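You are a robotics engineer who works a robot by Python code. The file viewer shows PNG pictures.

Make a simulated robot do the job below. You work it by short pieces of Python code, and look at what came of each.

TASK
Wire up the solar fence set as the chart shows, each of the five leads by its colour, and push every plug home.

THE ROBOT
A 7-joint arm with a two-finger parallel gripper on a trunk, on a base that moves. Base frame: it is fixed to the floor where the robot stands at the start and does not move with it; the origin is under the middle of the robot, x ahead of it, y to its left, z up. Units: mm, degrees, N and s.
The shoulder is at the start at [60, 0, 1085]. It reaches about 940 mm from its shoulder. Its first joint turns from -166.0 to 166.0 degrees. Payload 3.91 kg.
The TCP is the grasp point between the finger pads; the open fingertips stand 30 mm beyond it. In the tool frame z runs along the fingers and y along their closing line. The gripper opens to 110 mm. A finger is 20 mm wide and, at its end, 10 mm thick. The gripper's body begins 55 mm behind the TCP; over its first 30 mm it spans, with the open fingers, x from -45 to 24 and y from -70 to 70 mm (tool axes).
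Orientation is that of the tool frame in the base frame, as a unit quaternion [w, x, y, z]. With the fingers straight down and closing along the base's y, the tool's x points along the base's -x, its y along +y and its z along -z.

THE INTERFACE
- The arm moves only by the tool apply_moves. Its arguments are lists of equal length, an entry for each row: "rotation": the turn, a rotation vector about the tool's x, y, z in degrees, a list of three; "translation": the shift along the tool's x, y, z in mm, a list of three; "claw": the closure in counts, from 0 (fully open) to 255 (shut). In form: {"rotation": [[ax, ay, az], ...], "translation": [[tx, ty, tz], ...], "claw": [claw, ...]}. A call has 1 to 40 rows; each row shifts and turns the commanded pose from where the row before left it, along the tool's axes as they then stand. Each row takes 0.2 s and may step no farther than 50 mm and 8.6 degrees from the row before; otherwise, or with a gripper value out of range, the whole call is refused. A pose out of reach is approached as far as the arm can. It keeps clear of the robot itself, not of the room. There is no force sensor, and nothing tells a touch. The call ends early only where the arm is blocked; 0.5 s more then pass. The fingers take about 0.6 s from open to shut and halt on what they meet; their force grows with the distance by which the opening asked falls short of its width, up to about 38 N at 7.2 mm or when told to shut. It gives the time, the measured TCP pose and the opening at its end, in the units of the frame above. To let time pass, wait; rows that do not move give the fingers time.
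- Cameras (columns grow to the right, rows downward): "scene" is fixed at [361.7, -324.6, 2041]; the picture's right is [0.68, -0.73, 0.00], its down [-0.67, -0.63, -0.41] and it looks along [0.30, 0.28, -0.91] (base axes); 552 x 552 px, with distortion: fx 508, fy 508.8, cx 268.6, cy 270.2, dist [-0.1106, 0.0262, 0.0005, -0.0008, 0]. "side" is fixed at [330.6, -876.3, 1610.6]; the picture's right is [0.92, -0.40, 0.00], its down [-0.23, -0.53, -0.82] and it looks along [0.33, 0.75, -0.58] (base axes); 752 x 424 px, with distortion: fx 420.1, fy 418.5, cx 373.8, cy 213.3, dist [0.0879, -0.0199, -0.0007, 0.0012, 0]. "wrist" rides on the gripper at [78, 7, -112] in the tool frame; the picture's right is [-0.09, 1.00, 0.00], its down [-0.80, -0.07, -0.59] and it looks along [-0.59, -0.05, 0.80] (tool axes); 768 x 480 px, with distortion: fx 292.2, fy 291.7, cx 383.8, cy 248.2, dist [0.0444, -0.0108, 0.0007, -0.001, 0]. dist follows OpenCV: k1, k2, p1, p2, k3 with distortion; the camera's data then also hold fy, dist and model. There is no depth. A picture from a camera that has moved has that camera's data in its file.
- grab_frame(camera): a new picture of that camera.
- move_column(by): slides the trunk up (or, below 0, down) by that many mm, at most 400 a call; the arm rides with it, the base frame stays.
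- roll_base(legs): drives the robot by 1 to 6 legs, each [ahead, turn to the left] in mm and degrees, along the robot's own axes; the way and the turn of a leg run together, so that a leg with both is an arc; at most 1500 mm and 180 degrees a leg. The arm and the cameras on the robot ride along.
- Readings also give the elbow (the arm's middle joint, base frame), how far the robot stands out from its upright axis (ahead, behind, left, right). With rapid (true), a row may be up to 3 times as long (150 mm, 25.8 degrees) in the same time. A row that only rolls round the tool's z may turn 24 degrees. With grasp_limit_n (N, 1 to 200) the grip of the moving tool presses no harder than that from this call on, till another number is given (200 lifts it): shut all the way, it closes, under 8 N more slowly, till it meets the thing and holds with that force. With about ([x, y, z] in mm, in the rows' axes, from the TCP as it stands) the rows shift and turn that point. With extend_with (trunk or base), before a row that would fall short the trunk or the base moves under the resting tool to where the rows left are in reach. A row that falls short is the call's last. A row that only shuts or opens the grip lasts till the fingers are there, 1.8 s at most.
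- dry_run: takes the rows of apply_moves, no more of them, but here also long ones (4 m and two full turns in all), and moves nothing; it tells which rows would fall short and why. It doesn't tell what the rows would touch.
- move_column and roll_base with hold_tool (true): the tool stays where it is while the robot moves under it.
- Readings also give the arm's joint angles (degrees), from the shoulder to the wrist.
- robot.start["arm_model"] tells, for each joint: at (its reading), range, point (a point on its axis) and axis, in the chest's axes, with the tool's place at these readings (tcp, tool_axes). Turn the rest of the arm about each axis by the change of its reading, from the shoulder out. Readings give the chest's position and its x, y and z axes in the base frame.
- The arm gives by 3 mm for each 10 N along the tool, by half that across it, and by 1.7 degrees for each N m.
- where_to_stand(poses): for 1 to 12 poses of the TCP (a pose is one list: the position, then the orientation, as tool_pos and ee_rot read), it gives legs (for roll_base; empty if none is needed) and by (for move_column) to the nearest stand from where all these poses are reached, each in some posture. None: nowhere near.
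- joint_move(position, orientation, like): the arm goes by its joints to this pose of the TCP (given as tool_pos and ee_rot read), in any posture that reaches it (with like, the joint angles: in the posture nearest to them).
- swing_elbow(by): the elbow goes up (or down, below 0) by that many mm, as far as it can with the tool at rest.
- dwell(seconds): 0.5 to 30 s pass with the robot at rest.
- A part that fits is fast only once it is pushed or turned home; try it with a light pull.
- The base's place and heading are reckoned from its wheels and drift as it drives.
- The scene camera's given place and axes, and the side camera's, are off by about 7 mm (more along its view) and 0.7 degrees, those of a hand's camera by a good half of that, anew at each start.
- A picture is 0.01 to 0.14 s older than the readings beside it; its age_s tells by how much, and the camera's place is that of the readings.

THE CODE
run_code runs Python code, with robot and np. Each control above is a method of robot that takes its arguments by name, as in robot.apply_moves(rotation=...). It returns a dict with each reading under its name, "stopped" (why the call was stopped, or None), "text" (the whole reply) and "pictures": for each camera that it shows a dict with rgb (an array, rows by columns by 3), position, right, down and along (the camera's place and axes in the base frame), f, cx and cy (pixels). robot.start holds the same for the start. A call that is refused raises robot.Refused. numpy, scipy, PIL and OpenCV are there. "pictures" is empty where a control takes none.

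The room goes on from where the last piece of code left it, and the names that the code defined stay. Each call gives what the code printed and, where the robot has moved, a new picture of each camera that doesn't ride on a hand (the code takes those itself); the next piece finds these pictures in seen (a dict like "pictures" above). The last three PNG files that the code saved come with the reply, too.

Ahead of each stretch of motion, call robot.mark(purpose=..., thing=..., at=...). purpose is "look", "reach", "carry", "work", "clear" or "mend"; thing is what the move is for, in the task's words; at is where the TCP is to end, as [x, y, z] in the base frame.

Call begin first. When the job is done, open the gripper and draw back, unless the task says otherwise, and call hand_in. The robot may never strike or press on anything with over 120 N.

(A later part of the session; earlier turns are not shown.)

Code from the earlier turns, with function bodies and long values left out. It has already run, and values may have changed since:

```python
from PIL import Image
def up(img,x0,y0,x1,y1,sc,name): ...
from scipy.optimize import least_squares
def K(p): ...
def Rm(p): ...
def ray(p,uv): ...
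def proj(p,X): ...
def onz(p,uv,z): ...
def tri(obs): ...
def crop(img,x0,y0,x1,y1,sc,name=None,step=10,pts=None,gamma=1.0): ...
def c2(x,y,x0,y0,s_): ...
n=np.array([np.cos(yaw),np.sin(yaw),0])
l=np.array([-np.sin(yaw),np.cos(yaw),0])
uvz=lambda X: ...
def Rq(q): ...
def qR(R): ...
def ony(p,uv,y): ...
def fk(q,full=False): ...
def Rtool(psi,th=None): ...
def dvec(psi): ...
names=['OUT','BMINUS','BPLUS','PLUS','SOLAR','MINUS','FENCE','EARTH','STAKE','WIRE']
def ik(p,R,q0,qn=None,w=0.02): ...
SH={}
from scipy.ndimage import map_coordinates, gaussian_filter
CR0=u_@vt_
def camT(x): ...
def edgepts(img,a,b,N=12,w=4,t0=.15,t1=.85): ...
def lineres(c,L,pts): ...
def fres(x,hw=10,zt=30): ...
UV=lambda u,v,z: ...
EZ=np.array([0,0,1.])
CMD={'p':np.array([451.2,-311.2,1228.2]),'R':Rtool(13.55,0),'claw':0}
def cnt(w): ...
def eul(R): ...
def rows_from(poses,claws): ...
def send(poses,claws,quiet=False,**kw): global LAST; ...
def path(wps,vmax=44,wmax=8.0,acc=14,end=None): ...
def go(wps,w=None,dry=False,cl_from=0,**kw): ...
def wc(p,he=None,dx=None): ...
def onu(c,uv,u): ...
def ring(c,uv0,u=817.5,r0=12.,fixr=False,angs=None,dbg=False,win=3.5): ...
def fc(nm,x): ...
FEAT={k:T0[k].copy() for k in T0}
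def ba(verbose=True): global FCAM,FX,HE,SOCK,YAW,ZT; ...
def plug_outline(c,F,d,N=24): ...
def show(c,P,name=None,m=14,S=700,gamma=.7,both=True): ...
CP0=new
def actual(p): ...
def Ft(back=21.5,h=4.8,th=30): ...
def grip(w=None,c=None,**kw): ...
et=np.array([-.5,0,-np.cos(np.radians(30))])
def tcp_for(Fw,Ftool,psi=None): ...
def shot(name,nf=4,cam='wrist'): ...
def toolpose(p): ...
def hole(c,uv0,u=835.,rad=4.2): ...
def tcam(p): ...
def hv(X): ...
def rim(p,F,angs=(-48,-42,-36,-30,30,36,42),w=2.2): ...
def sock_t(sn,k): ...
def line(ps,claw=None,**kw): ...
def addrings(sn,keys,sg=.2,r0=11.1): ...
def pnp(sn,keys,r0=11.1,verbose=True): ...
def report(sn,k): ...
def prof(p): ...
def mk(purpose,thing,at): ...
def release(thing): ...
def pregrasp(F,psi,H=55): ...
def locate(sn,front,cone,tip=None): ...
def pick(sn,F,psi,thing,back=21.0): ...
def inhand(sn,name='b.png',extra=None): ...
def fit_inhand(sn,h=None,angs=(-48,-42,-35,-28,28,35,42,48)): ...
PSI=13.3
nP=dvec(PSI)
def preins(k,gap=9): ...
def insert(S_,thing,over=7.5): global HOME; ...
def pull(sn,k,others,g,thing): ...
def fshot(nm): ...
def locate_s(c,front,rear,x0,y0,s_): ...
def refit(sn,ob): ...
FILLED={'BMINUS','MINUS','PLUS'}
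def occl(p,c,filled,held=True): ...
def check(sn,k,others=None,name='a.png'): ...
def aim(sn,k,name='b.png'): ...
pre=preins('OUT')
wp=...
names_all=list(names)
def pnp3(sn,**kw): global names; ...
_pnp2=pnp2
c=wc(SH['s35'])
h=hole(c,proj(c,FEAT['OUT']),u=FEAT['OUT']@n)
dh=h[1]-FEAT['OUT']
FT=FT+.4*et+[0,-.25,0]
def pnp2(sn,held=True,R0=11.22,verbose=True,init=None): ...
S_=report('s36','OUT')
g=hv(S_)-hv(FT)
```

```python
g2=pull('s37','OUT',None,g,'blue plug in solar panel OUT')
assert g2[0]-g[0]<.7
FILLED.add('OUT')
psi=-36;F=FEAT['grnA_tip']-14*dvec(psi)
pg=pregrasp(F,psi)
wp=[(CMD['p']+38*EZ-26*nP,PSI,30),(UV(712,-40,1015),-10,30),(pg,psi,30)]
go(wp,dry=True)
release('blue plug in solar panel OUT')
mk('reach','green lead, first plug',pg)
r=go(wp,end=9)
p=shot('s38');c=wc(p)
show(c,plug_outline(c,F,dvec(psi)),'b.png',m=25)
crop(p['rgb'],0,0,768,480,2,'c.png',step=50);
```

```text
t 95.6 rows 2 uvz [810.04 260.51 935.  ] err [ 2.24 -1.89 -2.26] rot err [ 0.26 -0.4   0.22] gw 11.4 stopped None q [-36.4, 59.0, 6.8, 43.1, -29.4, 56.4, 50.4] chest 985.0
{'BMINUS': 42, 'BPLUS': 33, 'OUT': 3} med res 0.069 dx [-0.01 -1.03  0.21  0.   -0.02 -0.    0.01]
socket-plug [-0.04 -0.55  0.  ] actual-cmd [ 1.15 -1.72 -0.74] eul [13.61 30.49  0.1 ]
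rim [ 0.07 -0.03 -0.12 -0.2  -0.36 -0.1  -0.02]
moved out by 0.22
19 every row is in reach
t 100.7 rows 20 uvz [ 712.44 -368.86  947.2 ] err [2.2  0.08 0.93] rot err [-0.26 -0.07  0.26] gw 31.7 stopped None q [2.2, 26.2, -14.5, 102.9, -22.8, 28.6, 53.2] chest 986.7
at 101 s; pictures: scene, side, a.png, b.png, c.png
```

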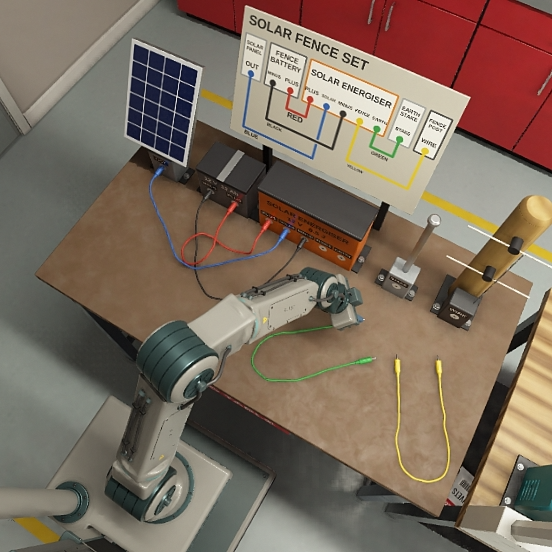

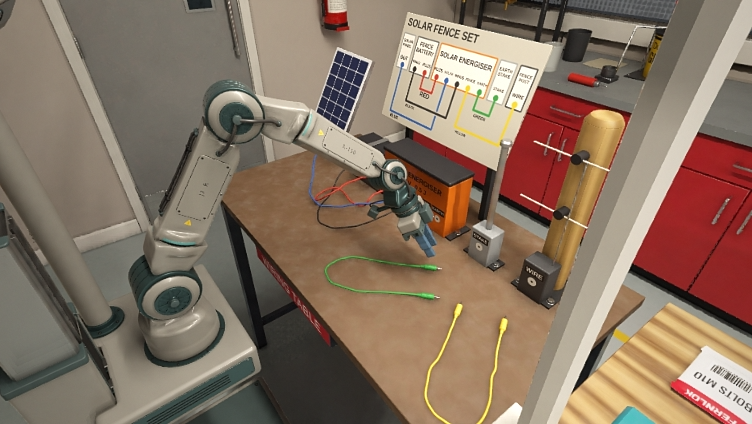

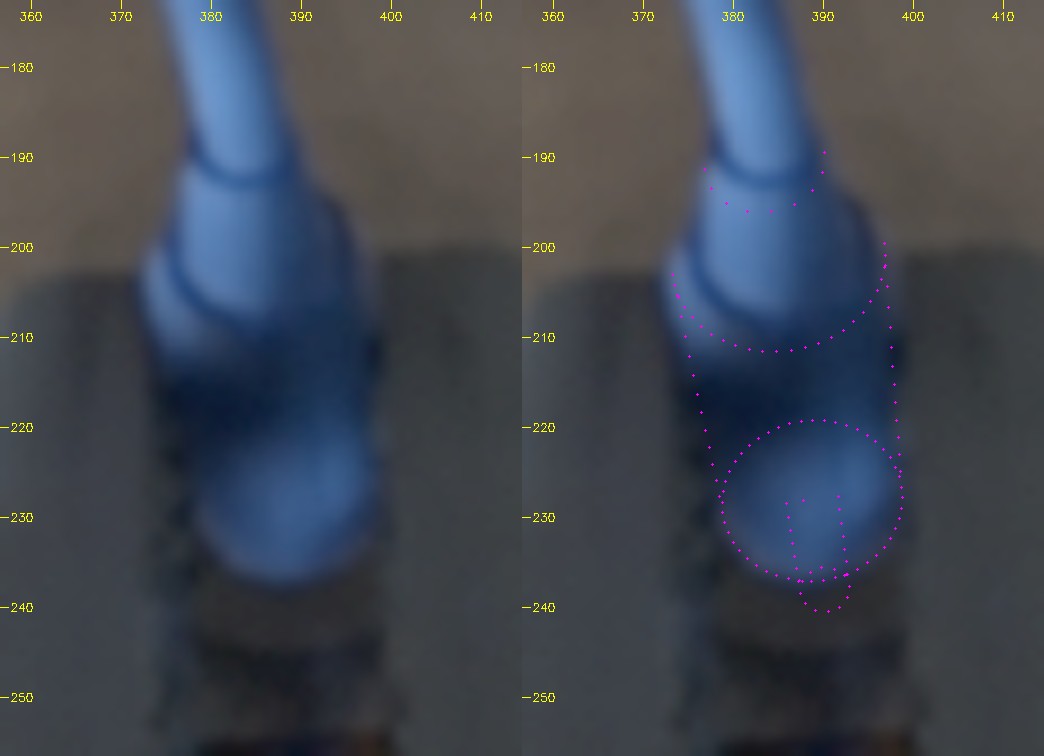

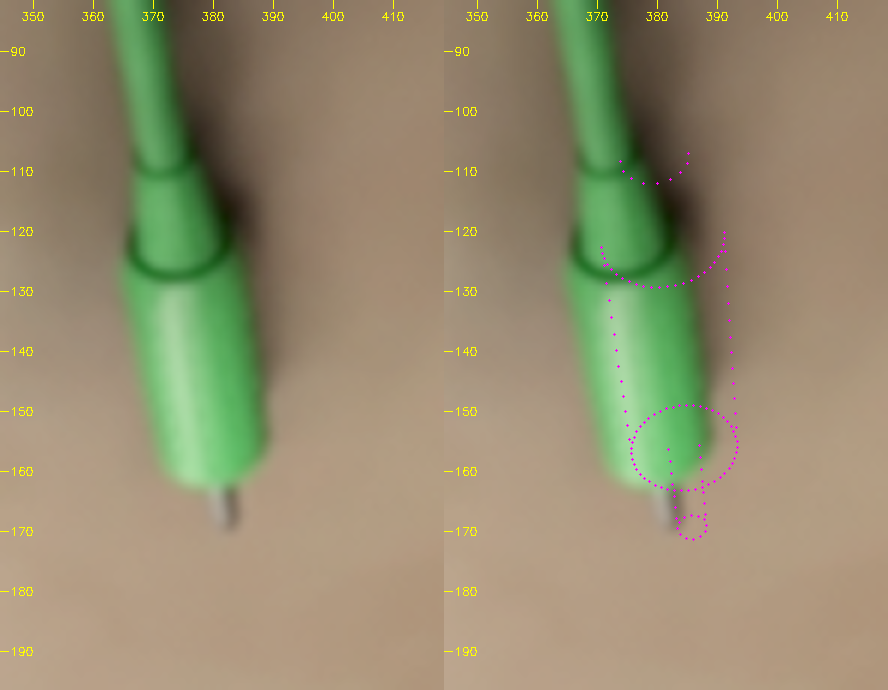

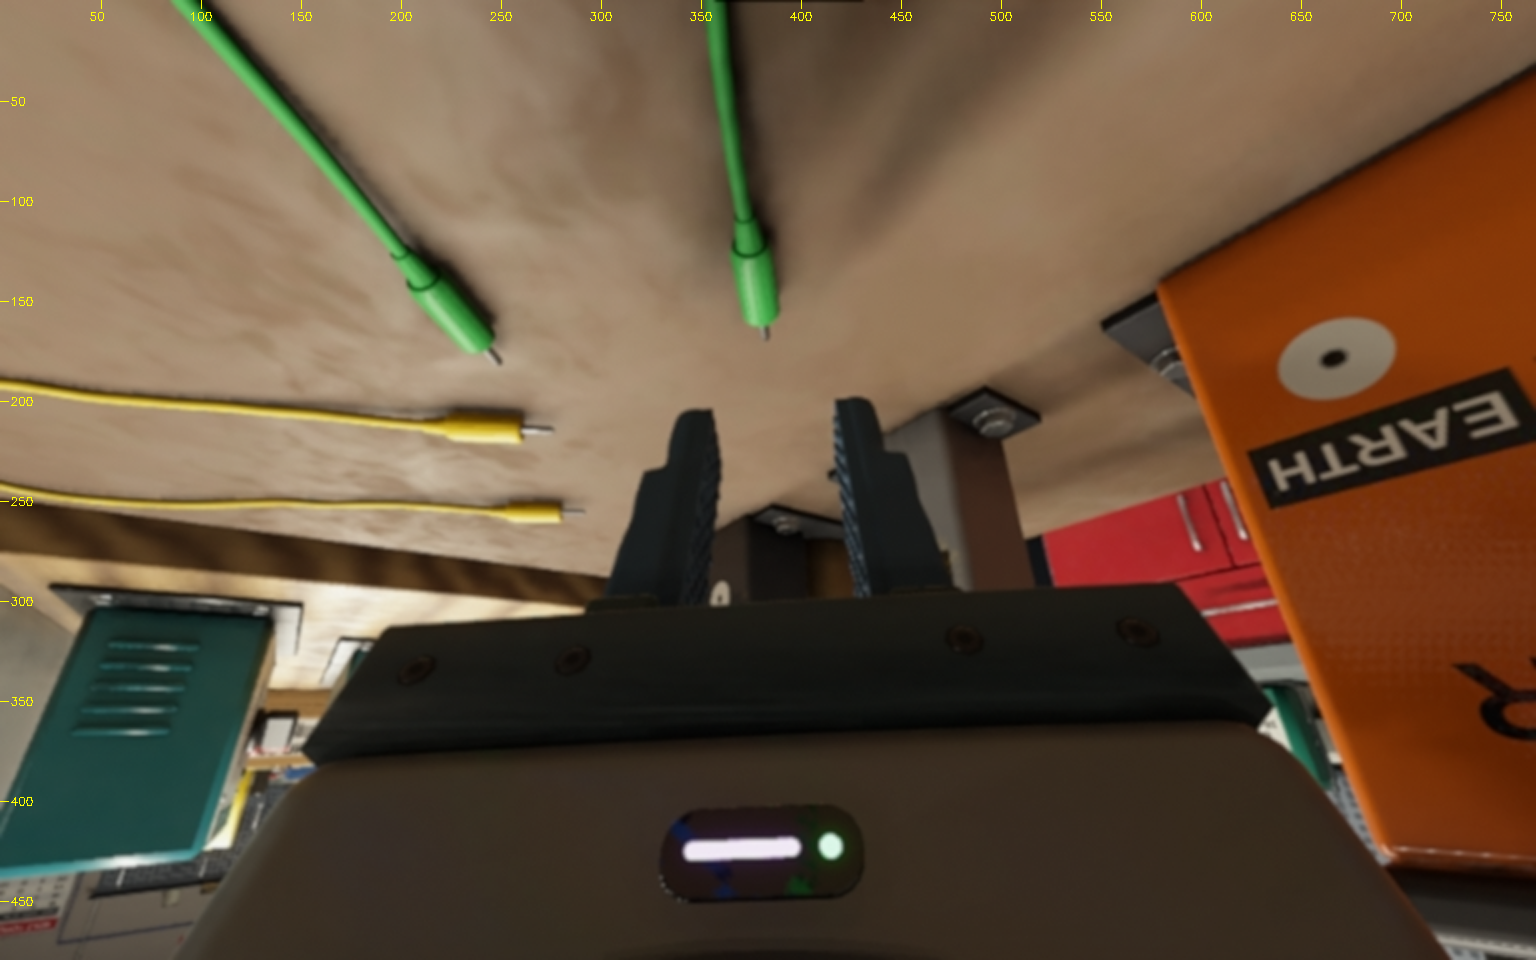

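```python
def zerr(sn):
    p=SH[sn];R=Rm(p).T@CR0;return ((np.array(p['position'])-R@CP0)[2]-p['cmd'][2]).round(2),(p['tp'][2]-p['cmd'][2]).round(2)
print({k:zerr(k) for k in['s3','s4','s12','s13','s17','s18','s22','s23','s27','s28','s32','s33','s34','s38']})
ZG=890.8
F,psi=locate('s38',(380.6,162.9),(371.2,110.7),(382.2,170.0))
r=pick('s38',F,psi,'green lead, first plug')
p=shot('s39');FT=fit_inhand('s39',h=4.8);inhand('s39')
Image.fromarray(np.hstack([crop(SH[k]['rgb'],350,180,425,245,5,gamma=.6) for k in('s13','s28','s34','s39')])).save('c.png')
```

```text
{'s3': (np.float64(-0.48), np.float64(-0.8)), 's4': (np.float64(-0.5), np.float64(-0.06)), 's12': (np.float64(-2.11), np.float64(-0.38)), 's13': (np.float64(-1.22), np.float64(-0.3)), 's17': (np.float64(-0.93), np.float64(-1.02)), 's18': (np.float64(-1.03), np.float64(-0.7)), 's22': (np.float64(-0.49), np.float64(-0.27)), 's23': (np.float64(-0.92), np.float64(-0.2)), 's27': (np.float64(-0.12), np.float64(0.53)), 's28': (np.float64(-0.89), np.float64(-0.7)), 's32': (np.float64(0.1), np.float64(-0.57)), 's33': (np.float64(0.5), np.float64(0.7)), 's34': (np.float64(0.72), np.float64(0.6)), 's38': (np.float64(1.13), np.float64(0.93))}
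face [ 728.31 -394.48  865.09] psi -33.9 len 39.6
t 102.8 rows 8 uvz [ 710.49 -373.94  891.5 ] err [1.74 0.09 0.7 ] rot err [-0.23 -0.18  0.22] gw 11.4 stopped None q [2.0, 31.1, -16.2, 106.2, -24.1, 19.6, 54.3] chest 986.7
in hand: back 22.57 y -0.35 res [ 1.84 -0.07  0.04  0.11 -0.1  -0.02 -0.03  1.85]
at 103 s; pictures: scene, side, a.png, b.png, c.png
```

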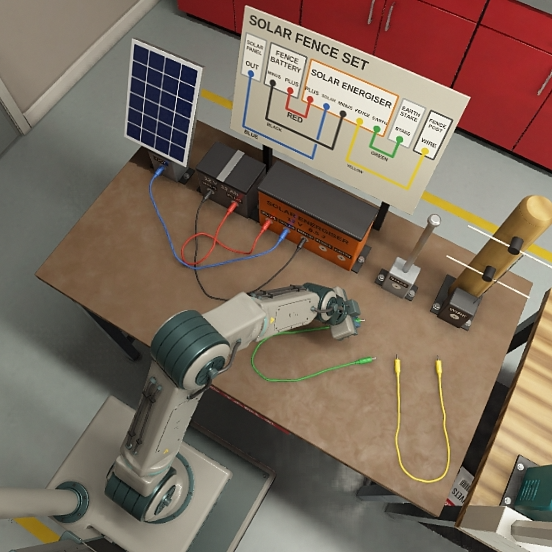

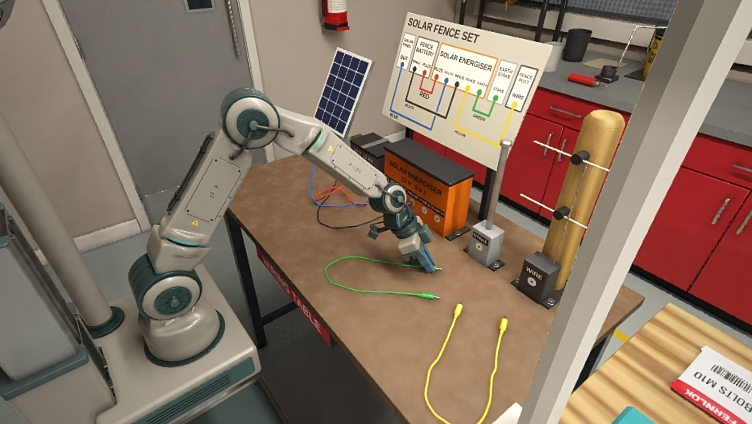

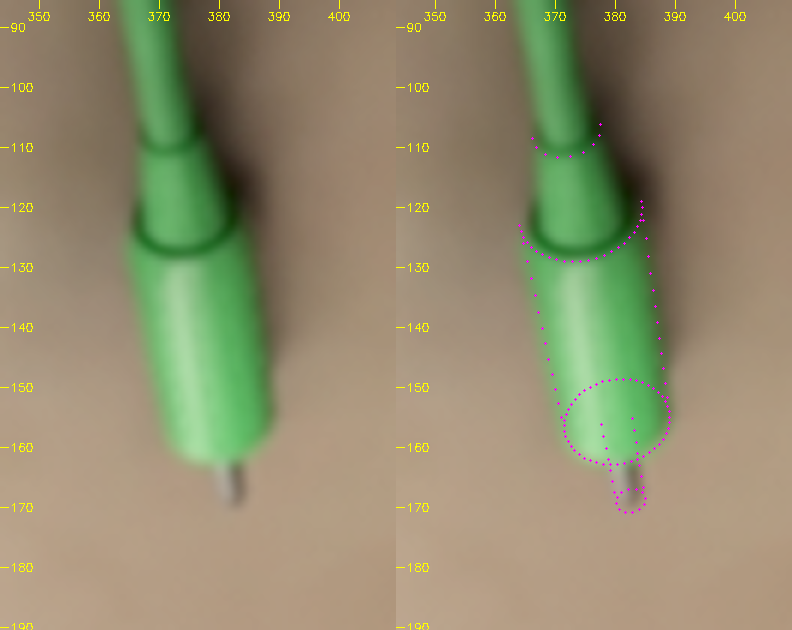

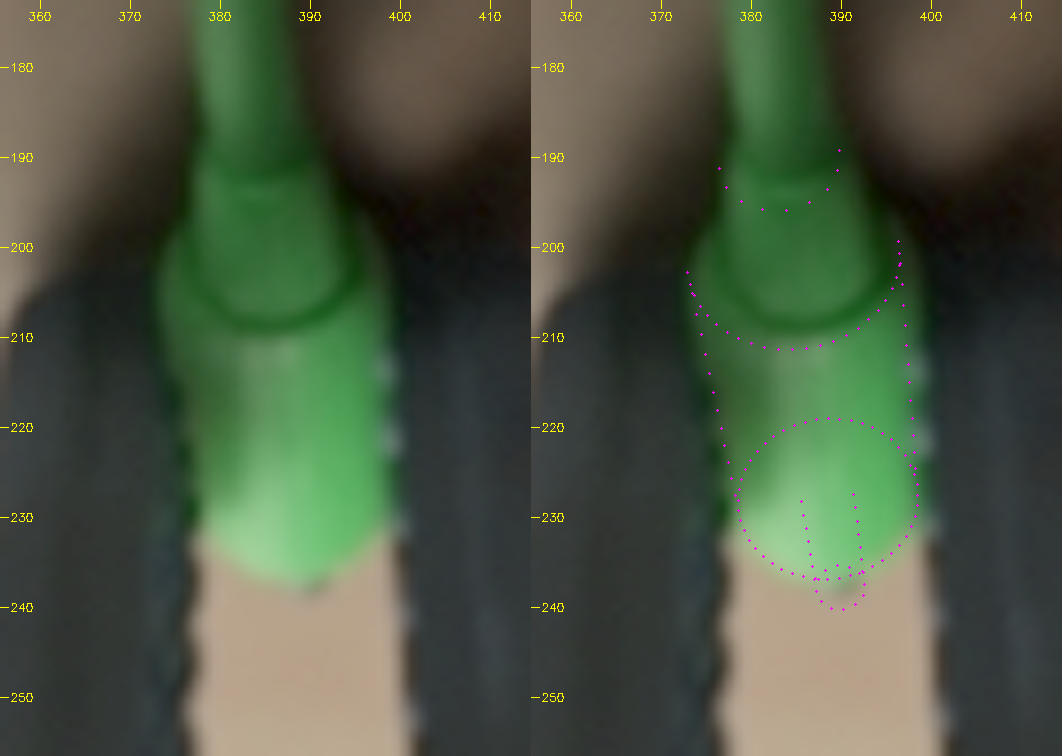

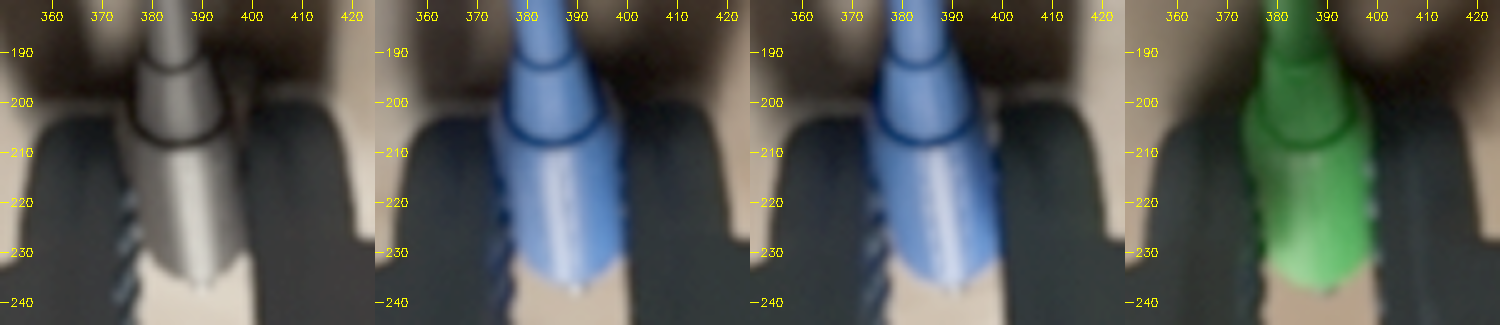

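```python
print(zerr('s39'))
FT=fit_inhand('s39',h=4.7);FT[1]=-.2
OFFW=UV(-.3,-.5,.3)
pre=preins('EARTH')
wp=[(CMD['p']+[0,0,28]+3*n+6*l,-28,30),(UV(752,-302,942),2,30),(pre,PSI,30)]
mk('carry','green lead to energiser EARTH',pre)
r=go(wp,end=8)
S_=aim('s40','EARTH')
```

```text
(np.float64(0.02), np.float64(0.7))
in hand: back 22.77 y -0.35 res [ 1.84 -0.08  0.03  0.11 -0.09 -0.02 -0.03  1.85]
t 105.5 rows 11 uvz [ 785.95 -281.67  938.  ] err [1.84 0.23 1.17] rot err [ 0.04 -0.12  0.27] gw 11.4 stopped None q [28.3, 32.6, 23.1, 95.8, -15.3, 24.7, 0.4] chest 986.7
{'MINUS': 29, 'SOLAR': 39, 'FENCE': 37, 'STAKE': 51, 'PLUS': 42} med res 0.058 dx [-0.24  0.49  0.45 -0.03 -0.09 -0.2  -0.01]
pred [388.82 242.06] hole [389.06 241.85] diff mm [-0.    0.17 -0.14]
socket-plug [21.73 -1.33 -0.6 ] actual-cmd [0.9  0.71 0.77] eul [13.49 30.15 -0.11]
rim [0.22 0.3  0.36 0.34 0.05 0.05 0.03 1.85]
at 105 s; pictures: scene, side, b.png, c.png
```

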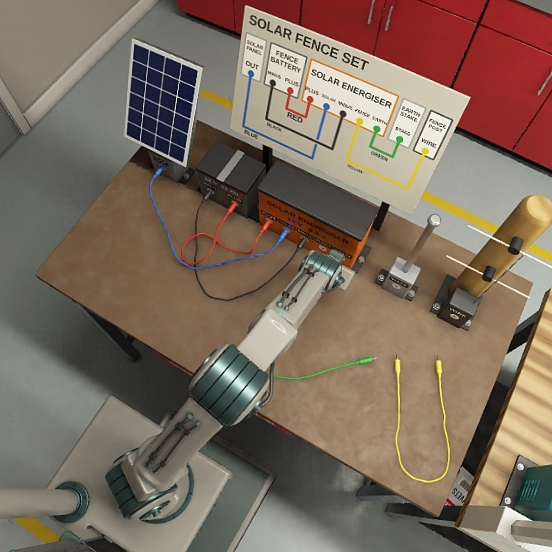

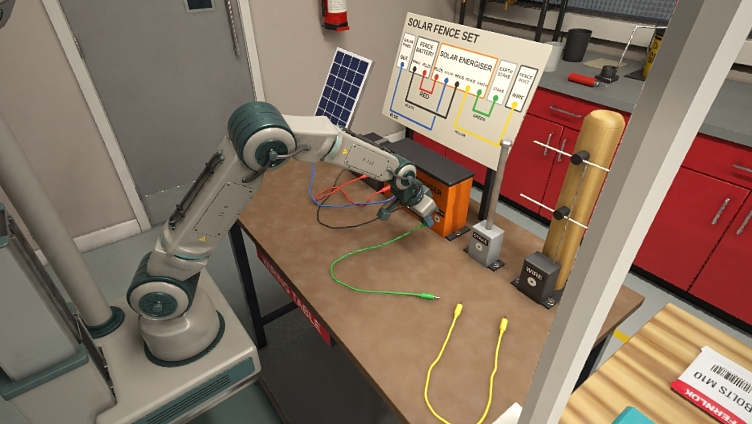

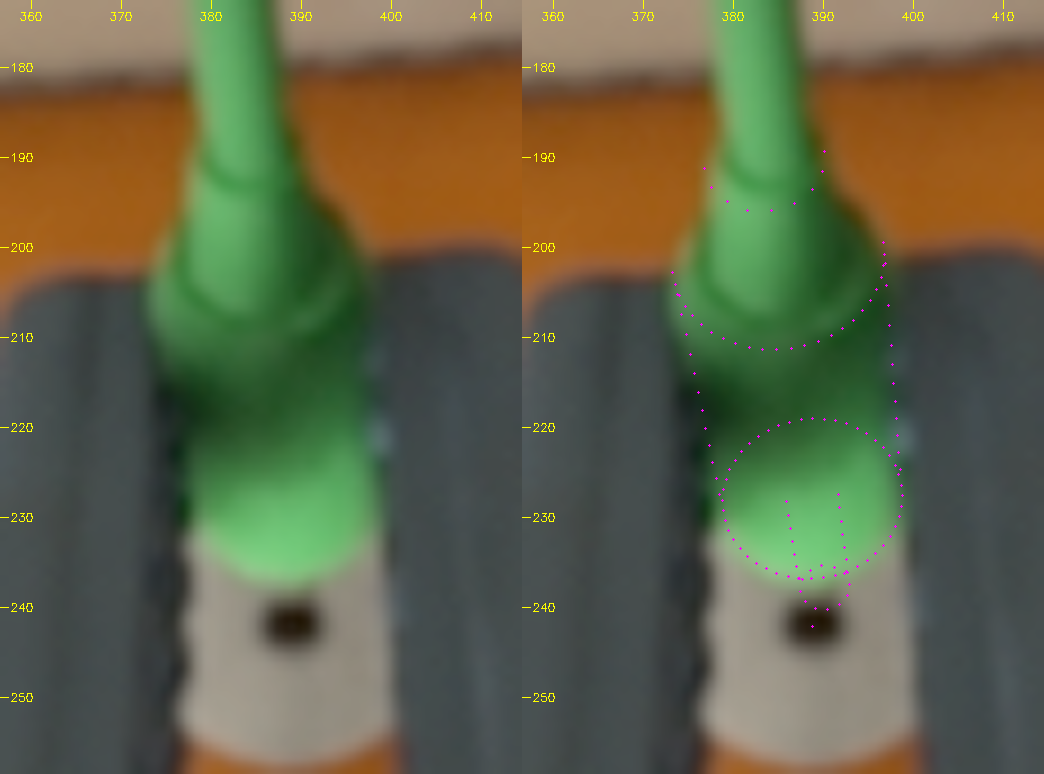

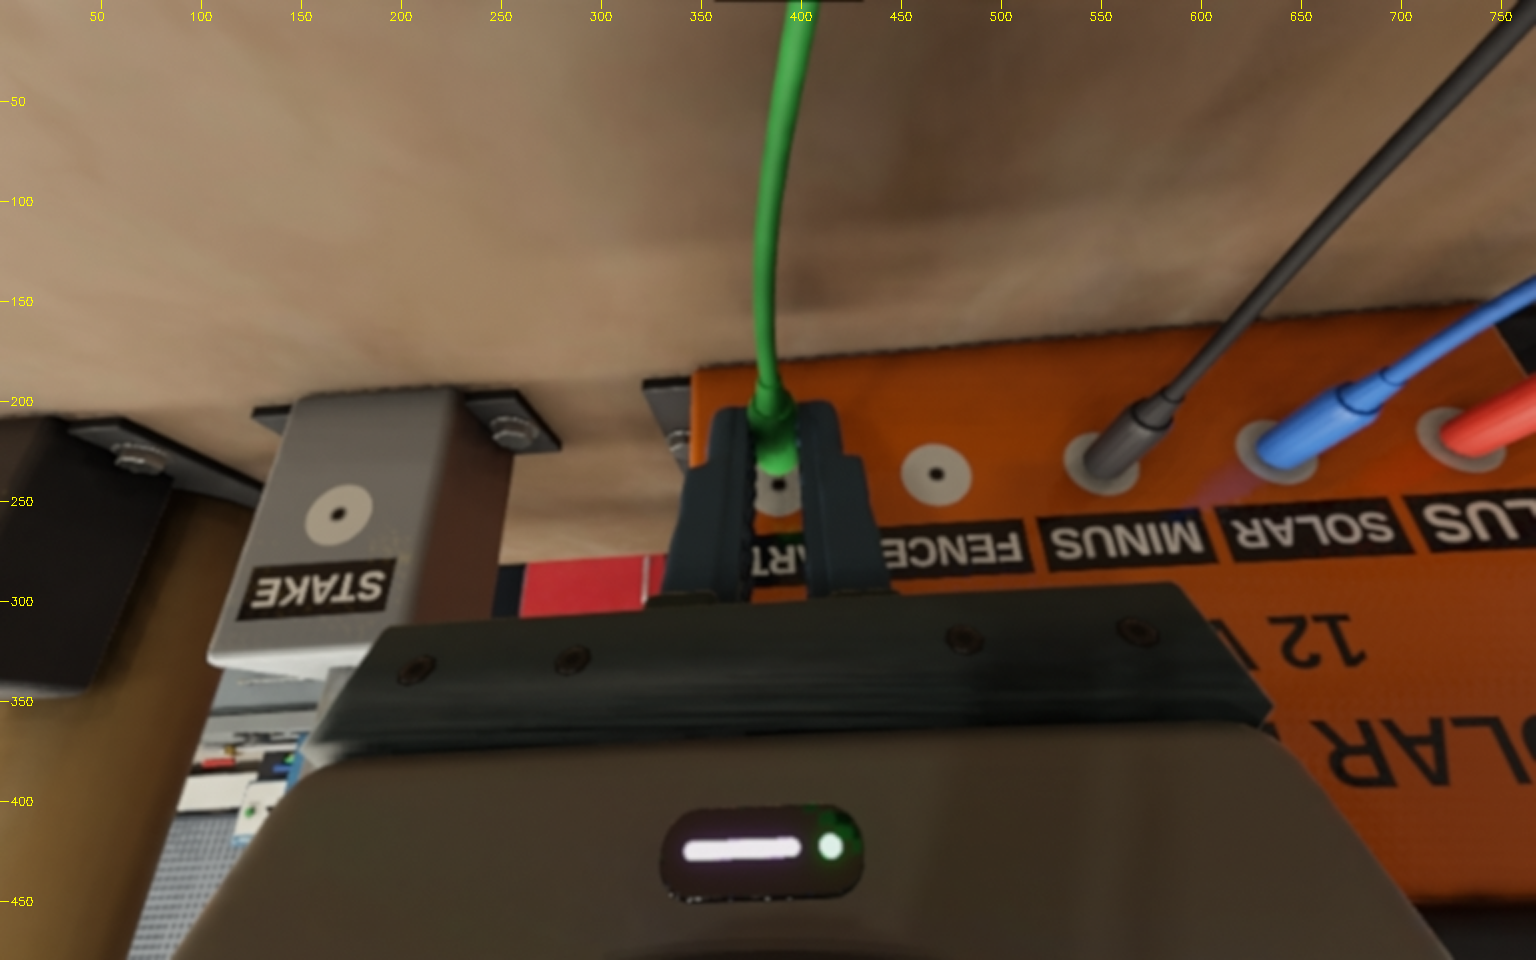

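```python
FT=FT+.2*et+[0,-.1,0]
S_=S_+CMD['R'].T@UV(0,.1,-.08)
r=insert(S_,'green plug in energiser EARTH')
g=check('s41','EARTH',name='b.png')
assert abs(g[0])<1.2 and abs(g[0]+2*g[2])<.8
g2=pull('s42','EARTH',None,g,'green plug in energiser EARTH')
cs=fshot('scene');crop(cs['rgb'],330,330,450,410,10,'c.png');
```

```text
t 107.2 rows 7 uvz [ 809.32 -283.71  936.1 ] err [-4.01 -0.55  0.16] rot err [0.07 0.69 0.5 ] gw 11.3 stopped None q [26.8, 36.2, 22.6, 89.5, -15.5, 28.2, 0.0] chest 987.3
{'MINUS': 17, 'SOLAR': 16, 'EARTH': 8, 'FENCE': 43, 'STAKE': 60, 'PLUS': 14} med res 0.042 dx [-3.25 -0.07  0.83 -0.09 -0.03 -0.06 -0.04]
socket-plug [-0.9   0.15  0.24] actual-cmd [-5.35  0.35  1.04] eul [13.79 29.39  0.03]
rim [ 0.07  0.07 -0.    0.04  0.06  0.13  0.3 ]
t 107.8 rows 2 uvz [ 807.86 -282.13  936.  ] err [3.11 1.   0.06] rot err [ 0.07 -0.27  0.53] gw 11.3 stopped None q [27.7, 35.7, 23.7, 90.9, -17.0, 26.5, 1.2] chest 986.8
{'MINUS': 17, 'SOLAR': 16, 'EARTH': 3, 'FENCE': 43, 'STAKE': 60, 'PLUS': 15} med res 0.039 dx [ 1.11  0.68  0.4   0.02 -0.   -0.17 -0.05]
socket-plug [-0.88  0.16  0.34] actual-cmd [2.81 0.35 0.49] eul [13.76 30.31 -0.06]
rim [0.12 0.15 0.06 0.08 0.06 0.13 0.27]
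moved out by 0.02
at 108 s; pictures: scene, side, b.png, a.png, c.png
```

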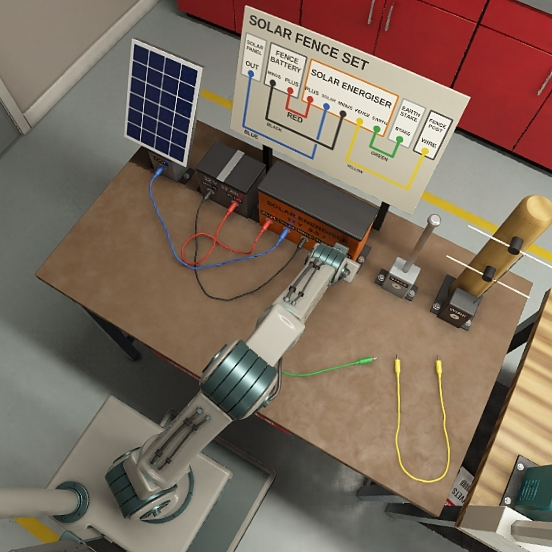

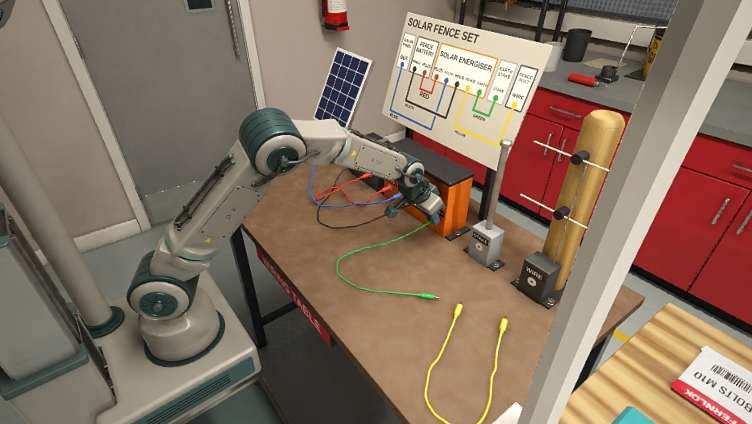

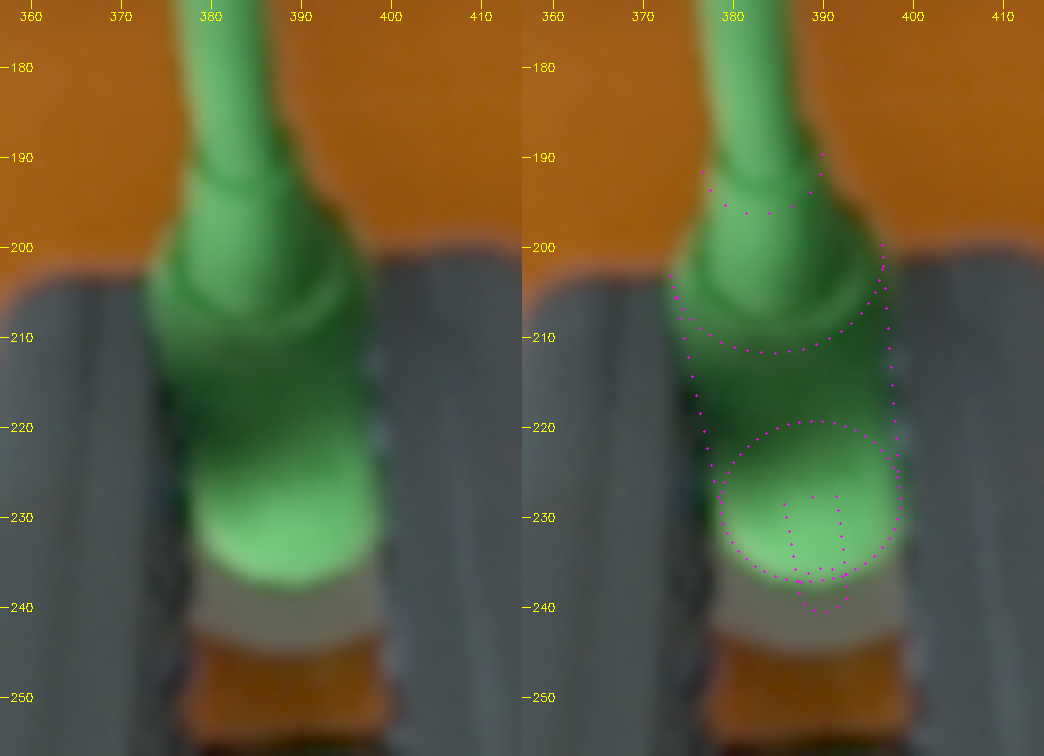

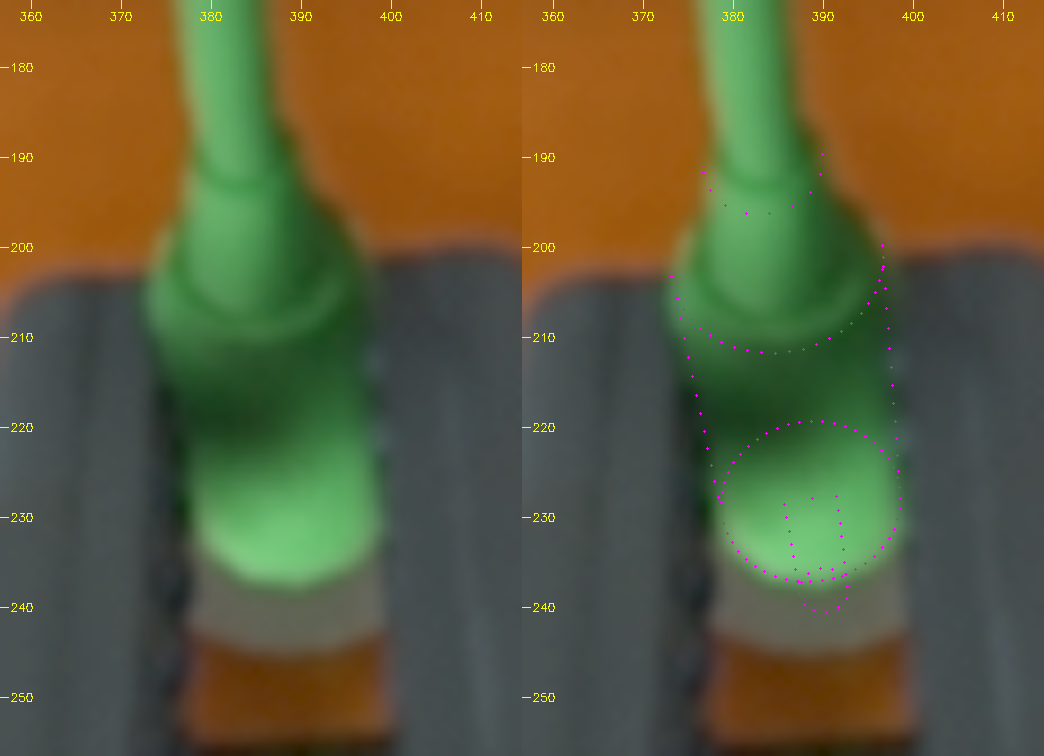

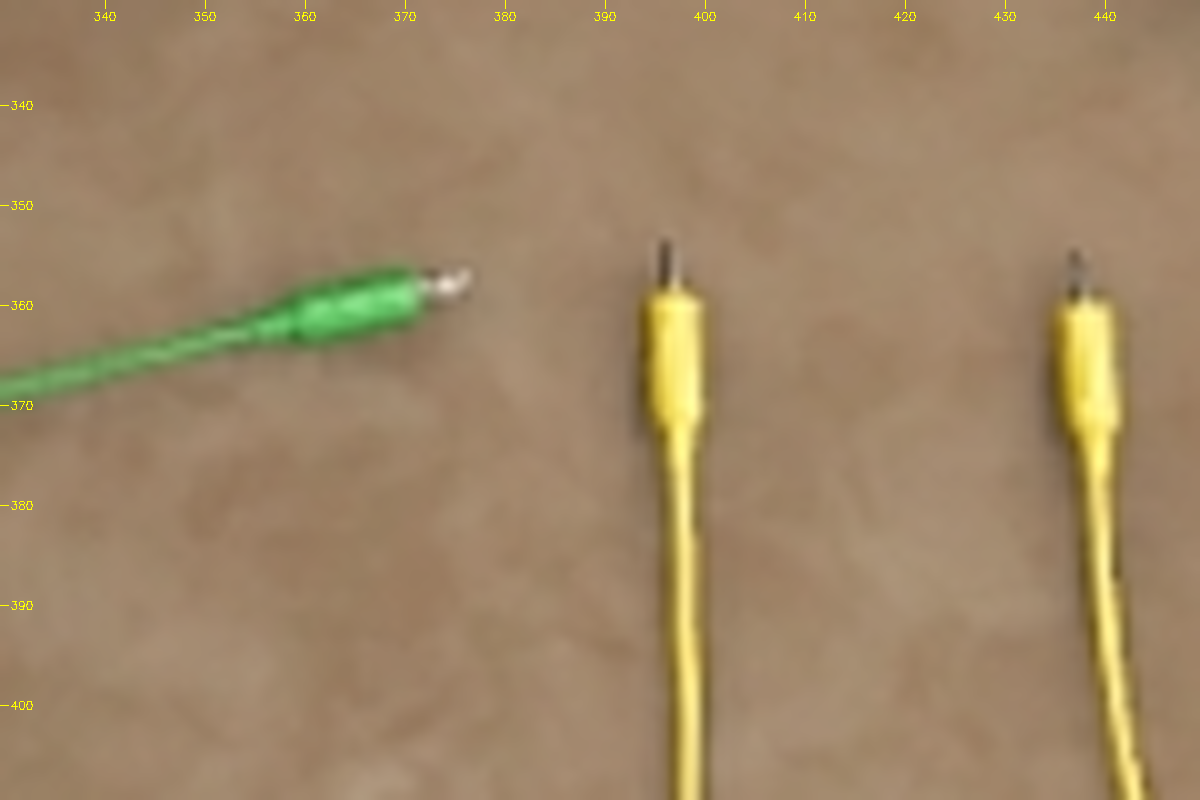

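```python
FILLED.add('EARTH')
F,psi=locate_s(cs,(420,294),(262,329),330,330,10)
pg=pregrasp(F,psi)
wp=[(CMD['p']+38*EZ-14*nP,PSI,30),(UV(712,-370,978),-14,30),(pg,psi,30)]
release('green plug in energiser EARTH')
mk('reach','green lead, second plug',pg)
r=go(wp,end=9)
p=shot('s43');c=wc(p);print(zerr('s43'))
show(c,plug_outline(c,F,dvec(psi)),'b.png',m=25)
crop(p['rgb'],0,0,768,480,2,'c.png',step=50);
```

```text
[ 657.26 -462.74  865.09] -34.2 39.2
t 111.0 rows 11 uvz [ 639.19 -440.06  946.5 ] err [ 3.33 -0.9   0.23] rot err [-0.07 -0.01  0.26] gw 32.4 stopped None q [19.0, 19.9, -7.2, 112.5, -24.2, 21.4, 43.0] chest 986.8
(np.float64(-0.51), np.float64(0.23))
at 111 s; pictures: scene, side, b.png, c.png
```

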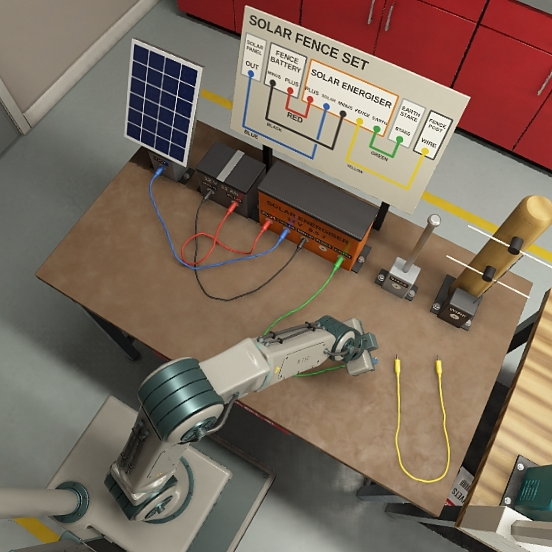

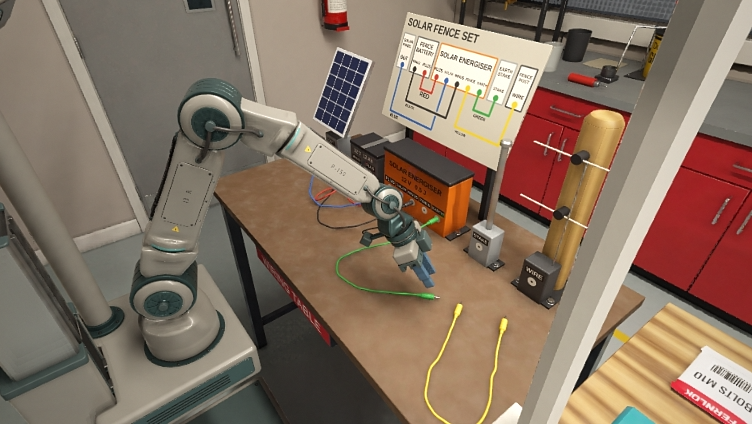

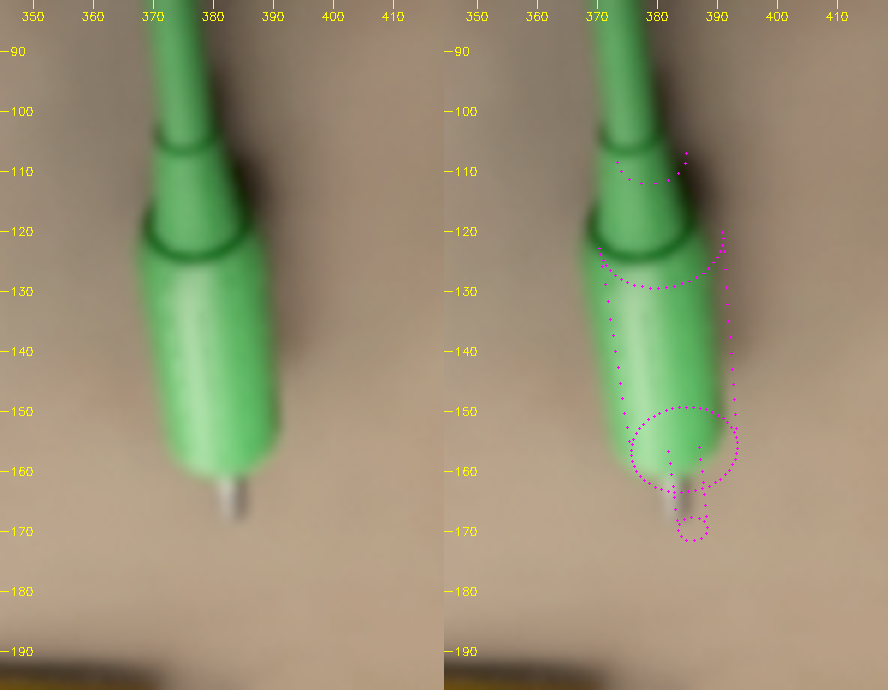

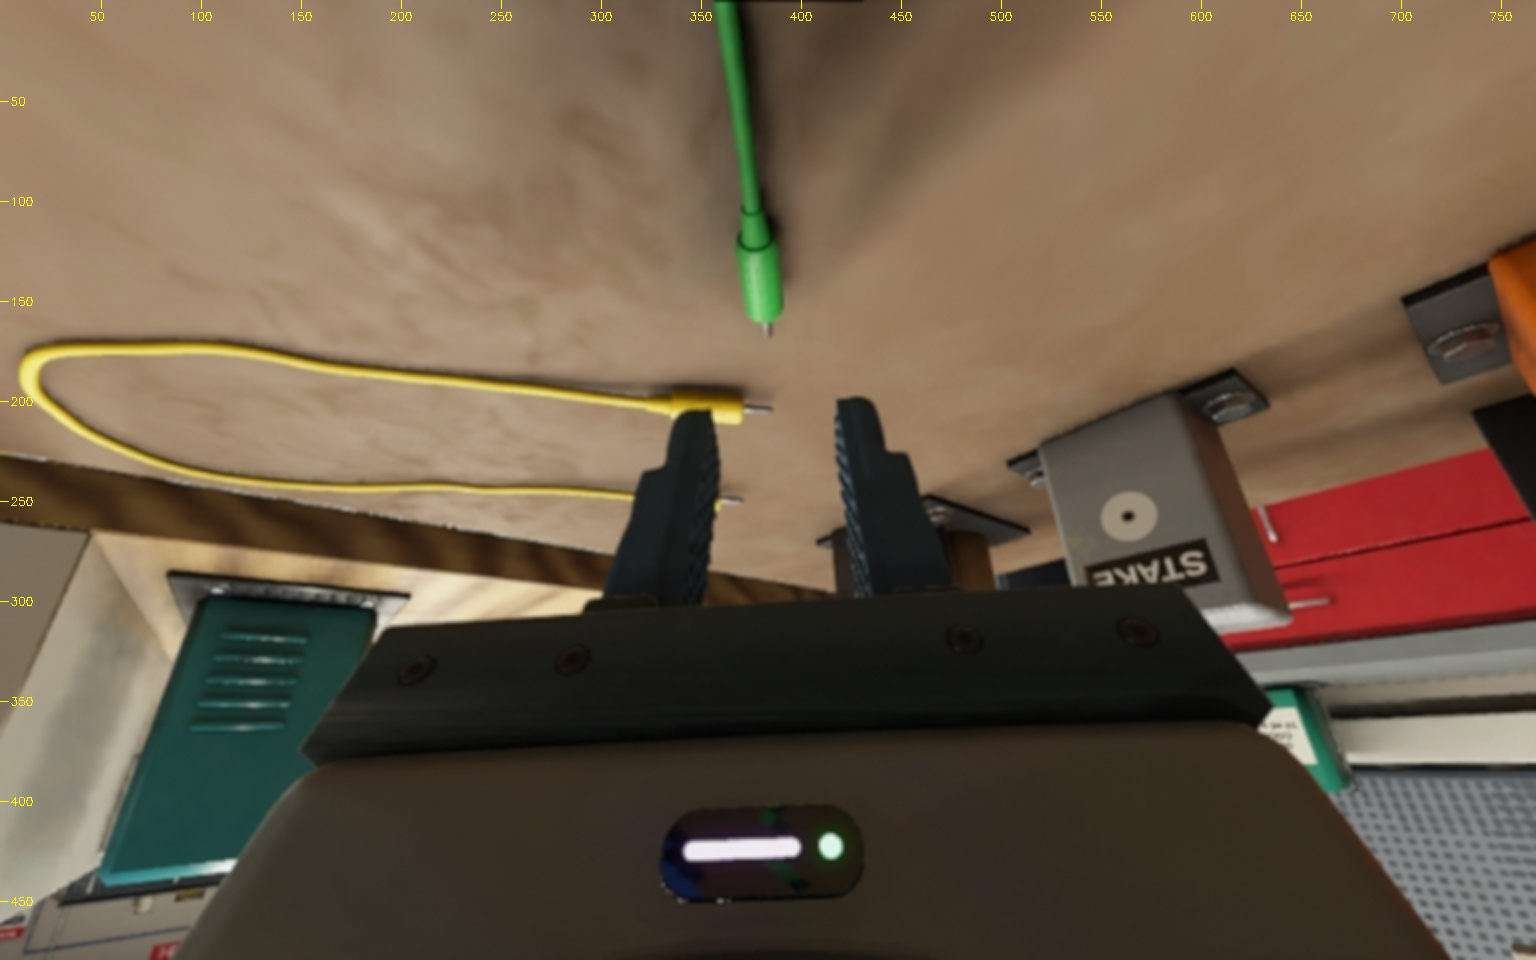

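```python
ZG=891.0
F,psi=locate('s43',(382.2,161.0),(374.9,106.8),(383.5,168.3))
r=pick('s43',F,psi,'green lead, second plug')
p=shot('s44');print(zerr('s44'));FT=fit_inhand('s44',h=4.9);inhand('s44')
```

```text
face [ 654.26 -461.78  865.09] psi -33.7 len 39.8
t 112.8 rows 8 uvz [ 635.04 -442.76  892.9 ] err [ 0.91 -1.75  1.9 ] rot err [-0.07  0.15  0.11] gw 11.0 stopped None q [17.2, 25.1, -10.0, 115.3, -29.5, 13.5, 49.1] chest 985.2
(np.float64(0.58), np.float64(1.9))
in hand: back 21.26 y -0.27 res [ 1.87 -0.01  0.    0.04  0.01 -0.05 -0.07  1.73]
at 113 s; pictures: scene, side, a.png, b.png
```

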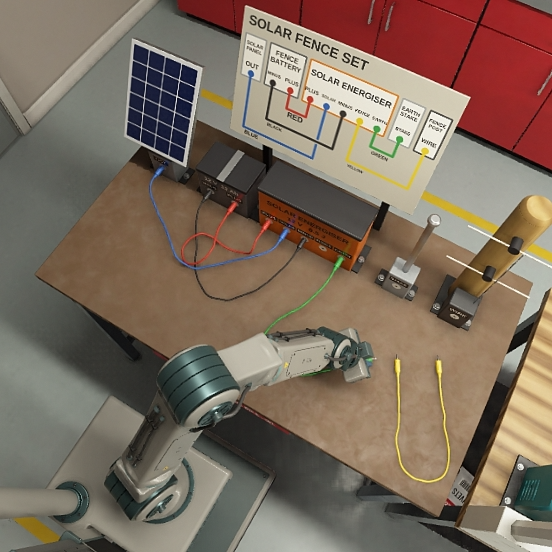

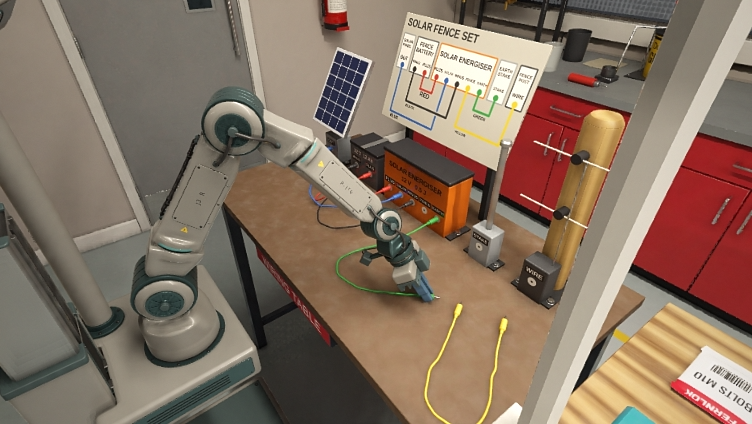

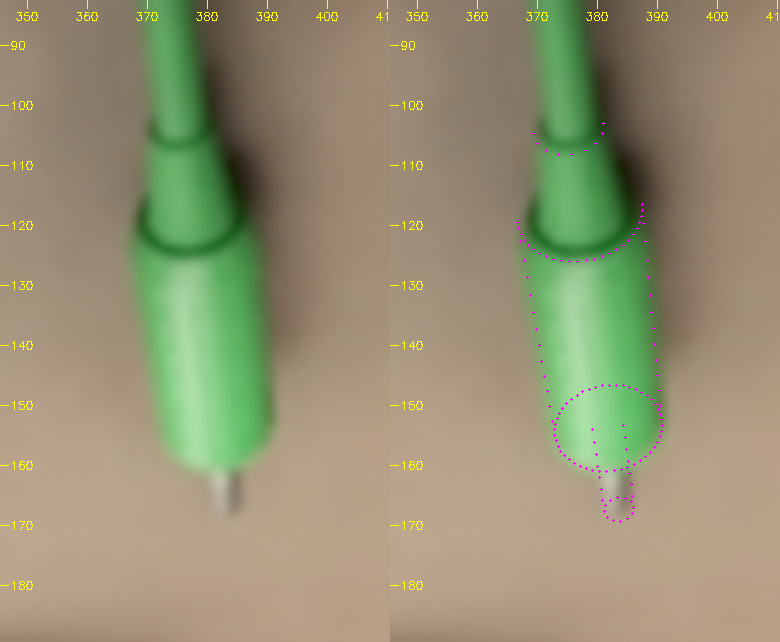

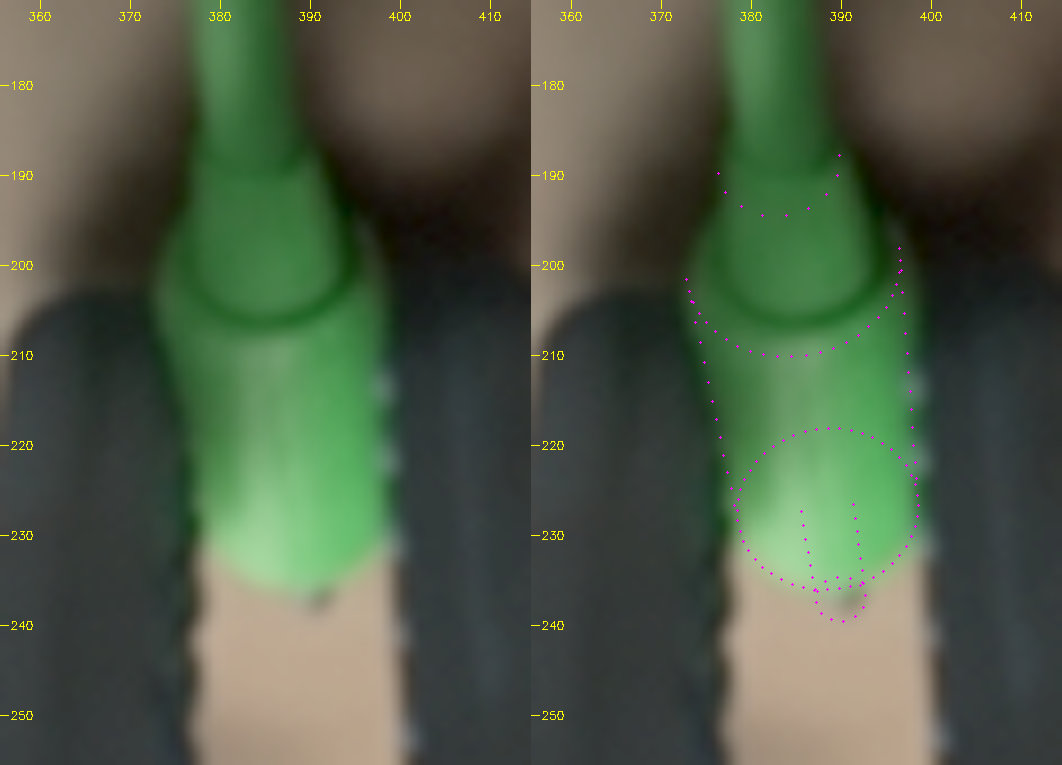

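```python
FT=fit_inhand('s44',h=4.5);FT[1]=-.2
OFFW=UV(.8,.5,.6)
pre=preins('STAKE')
wp=[(CMD['p']+[0,0,28]+10*n,-28,30),(UV(725,-438,942),2,30),(pre,PSI,30)]
mk('carry','green lead to earth stake STAKE',pre)
r=go(wp,end=8)
S_=aim('s45','STAKE')
```

```text
in hand: back 22.1 y -0.31 res [ 1.87 -0.01  0.01  0.04  0.02 -0.03 -0.06  1.75]
t 115.5 rows 11 uvz [ 785.58 -436.2   937.7 ] err [ 2.39 -2.61  0.99] rot err [ 0.25 -0.03 -0.03] gw 11.0 stopped None q [48.9, 42.2, 35.3, 83.4, -18.0, 33.1, -13.8] chest 985.2
{'WIRE': 49, 'EARTH': 18, 'FENCE': 30} med res 0.031 dx [ 0.4  -0.39  0.85 -0.02 -0.02 -0.06  0.01]
pred [393.71 240.75] hole [394.85 240.87] diff mm [-0.    0.76  0.15]
socket-plug [22.28  1.99 -1.05] actual-cmd [ 1.39 -1.55  1.42] eul [13.3  30.26  0.13]
rim [1.39 1.39 1.59 1.59 1.73 1.71 1.54 1.67]
at 115 s; pictures: scene, side, b.png, c.png
```

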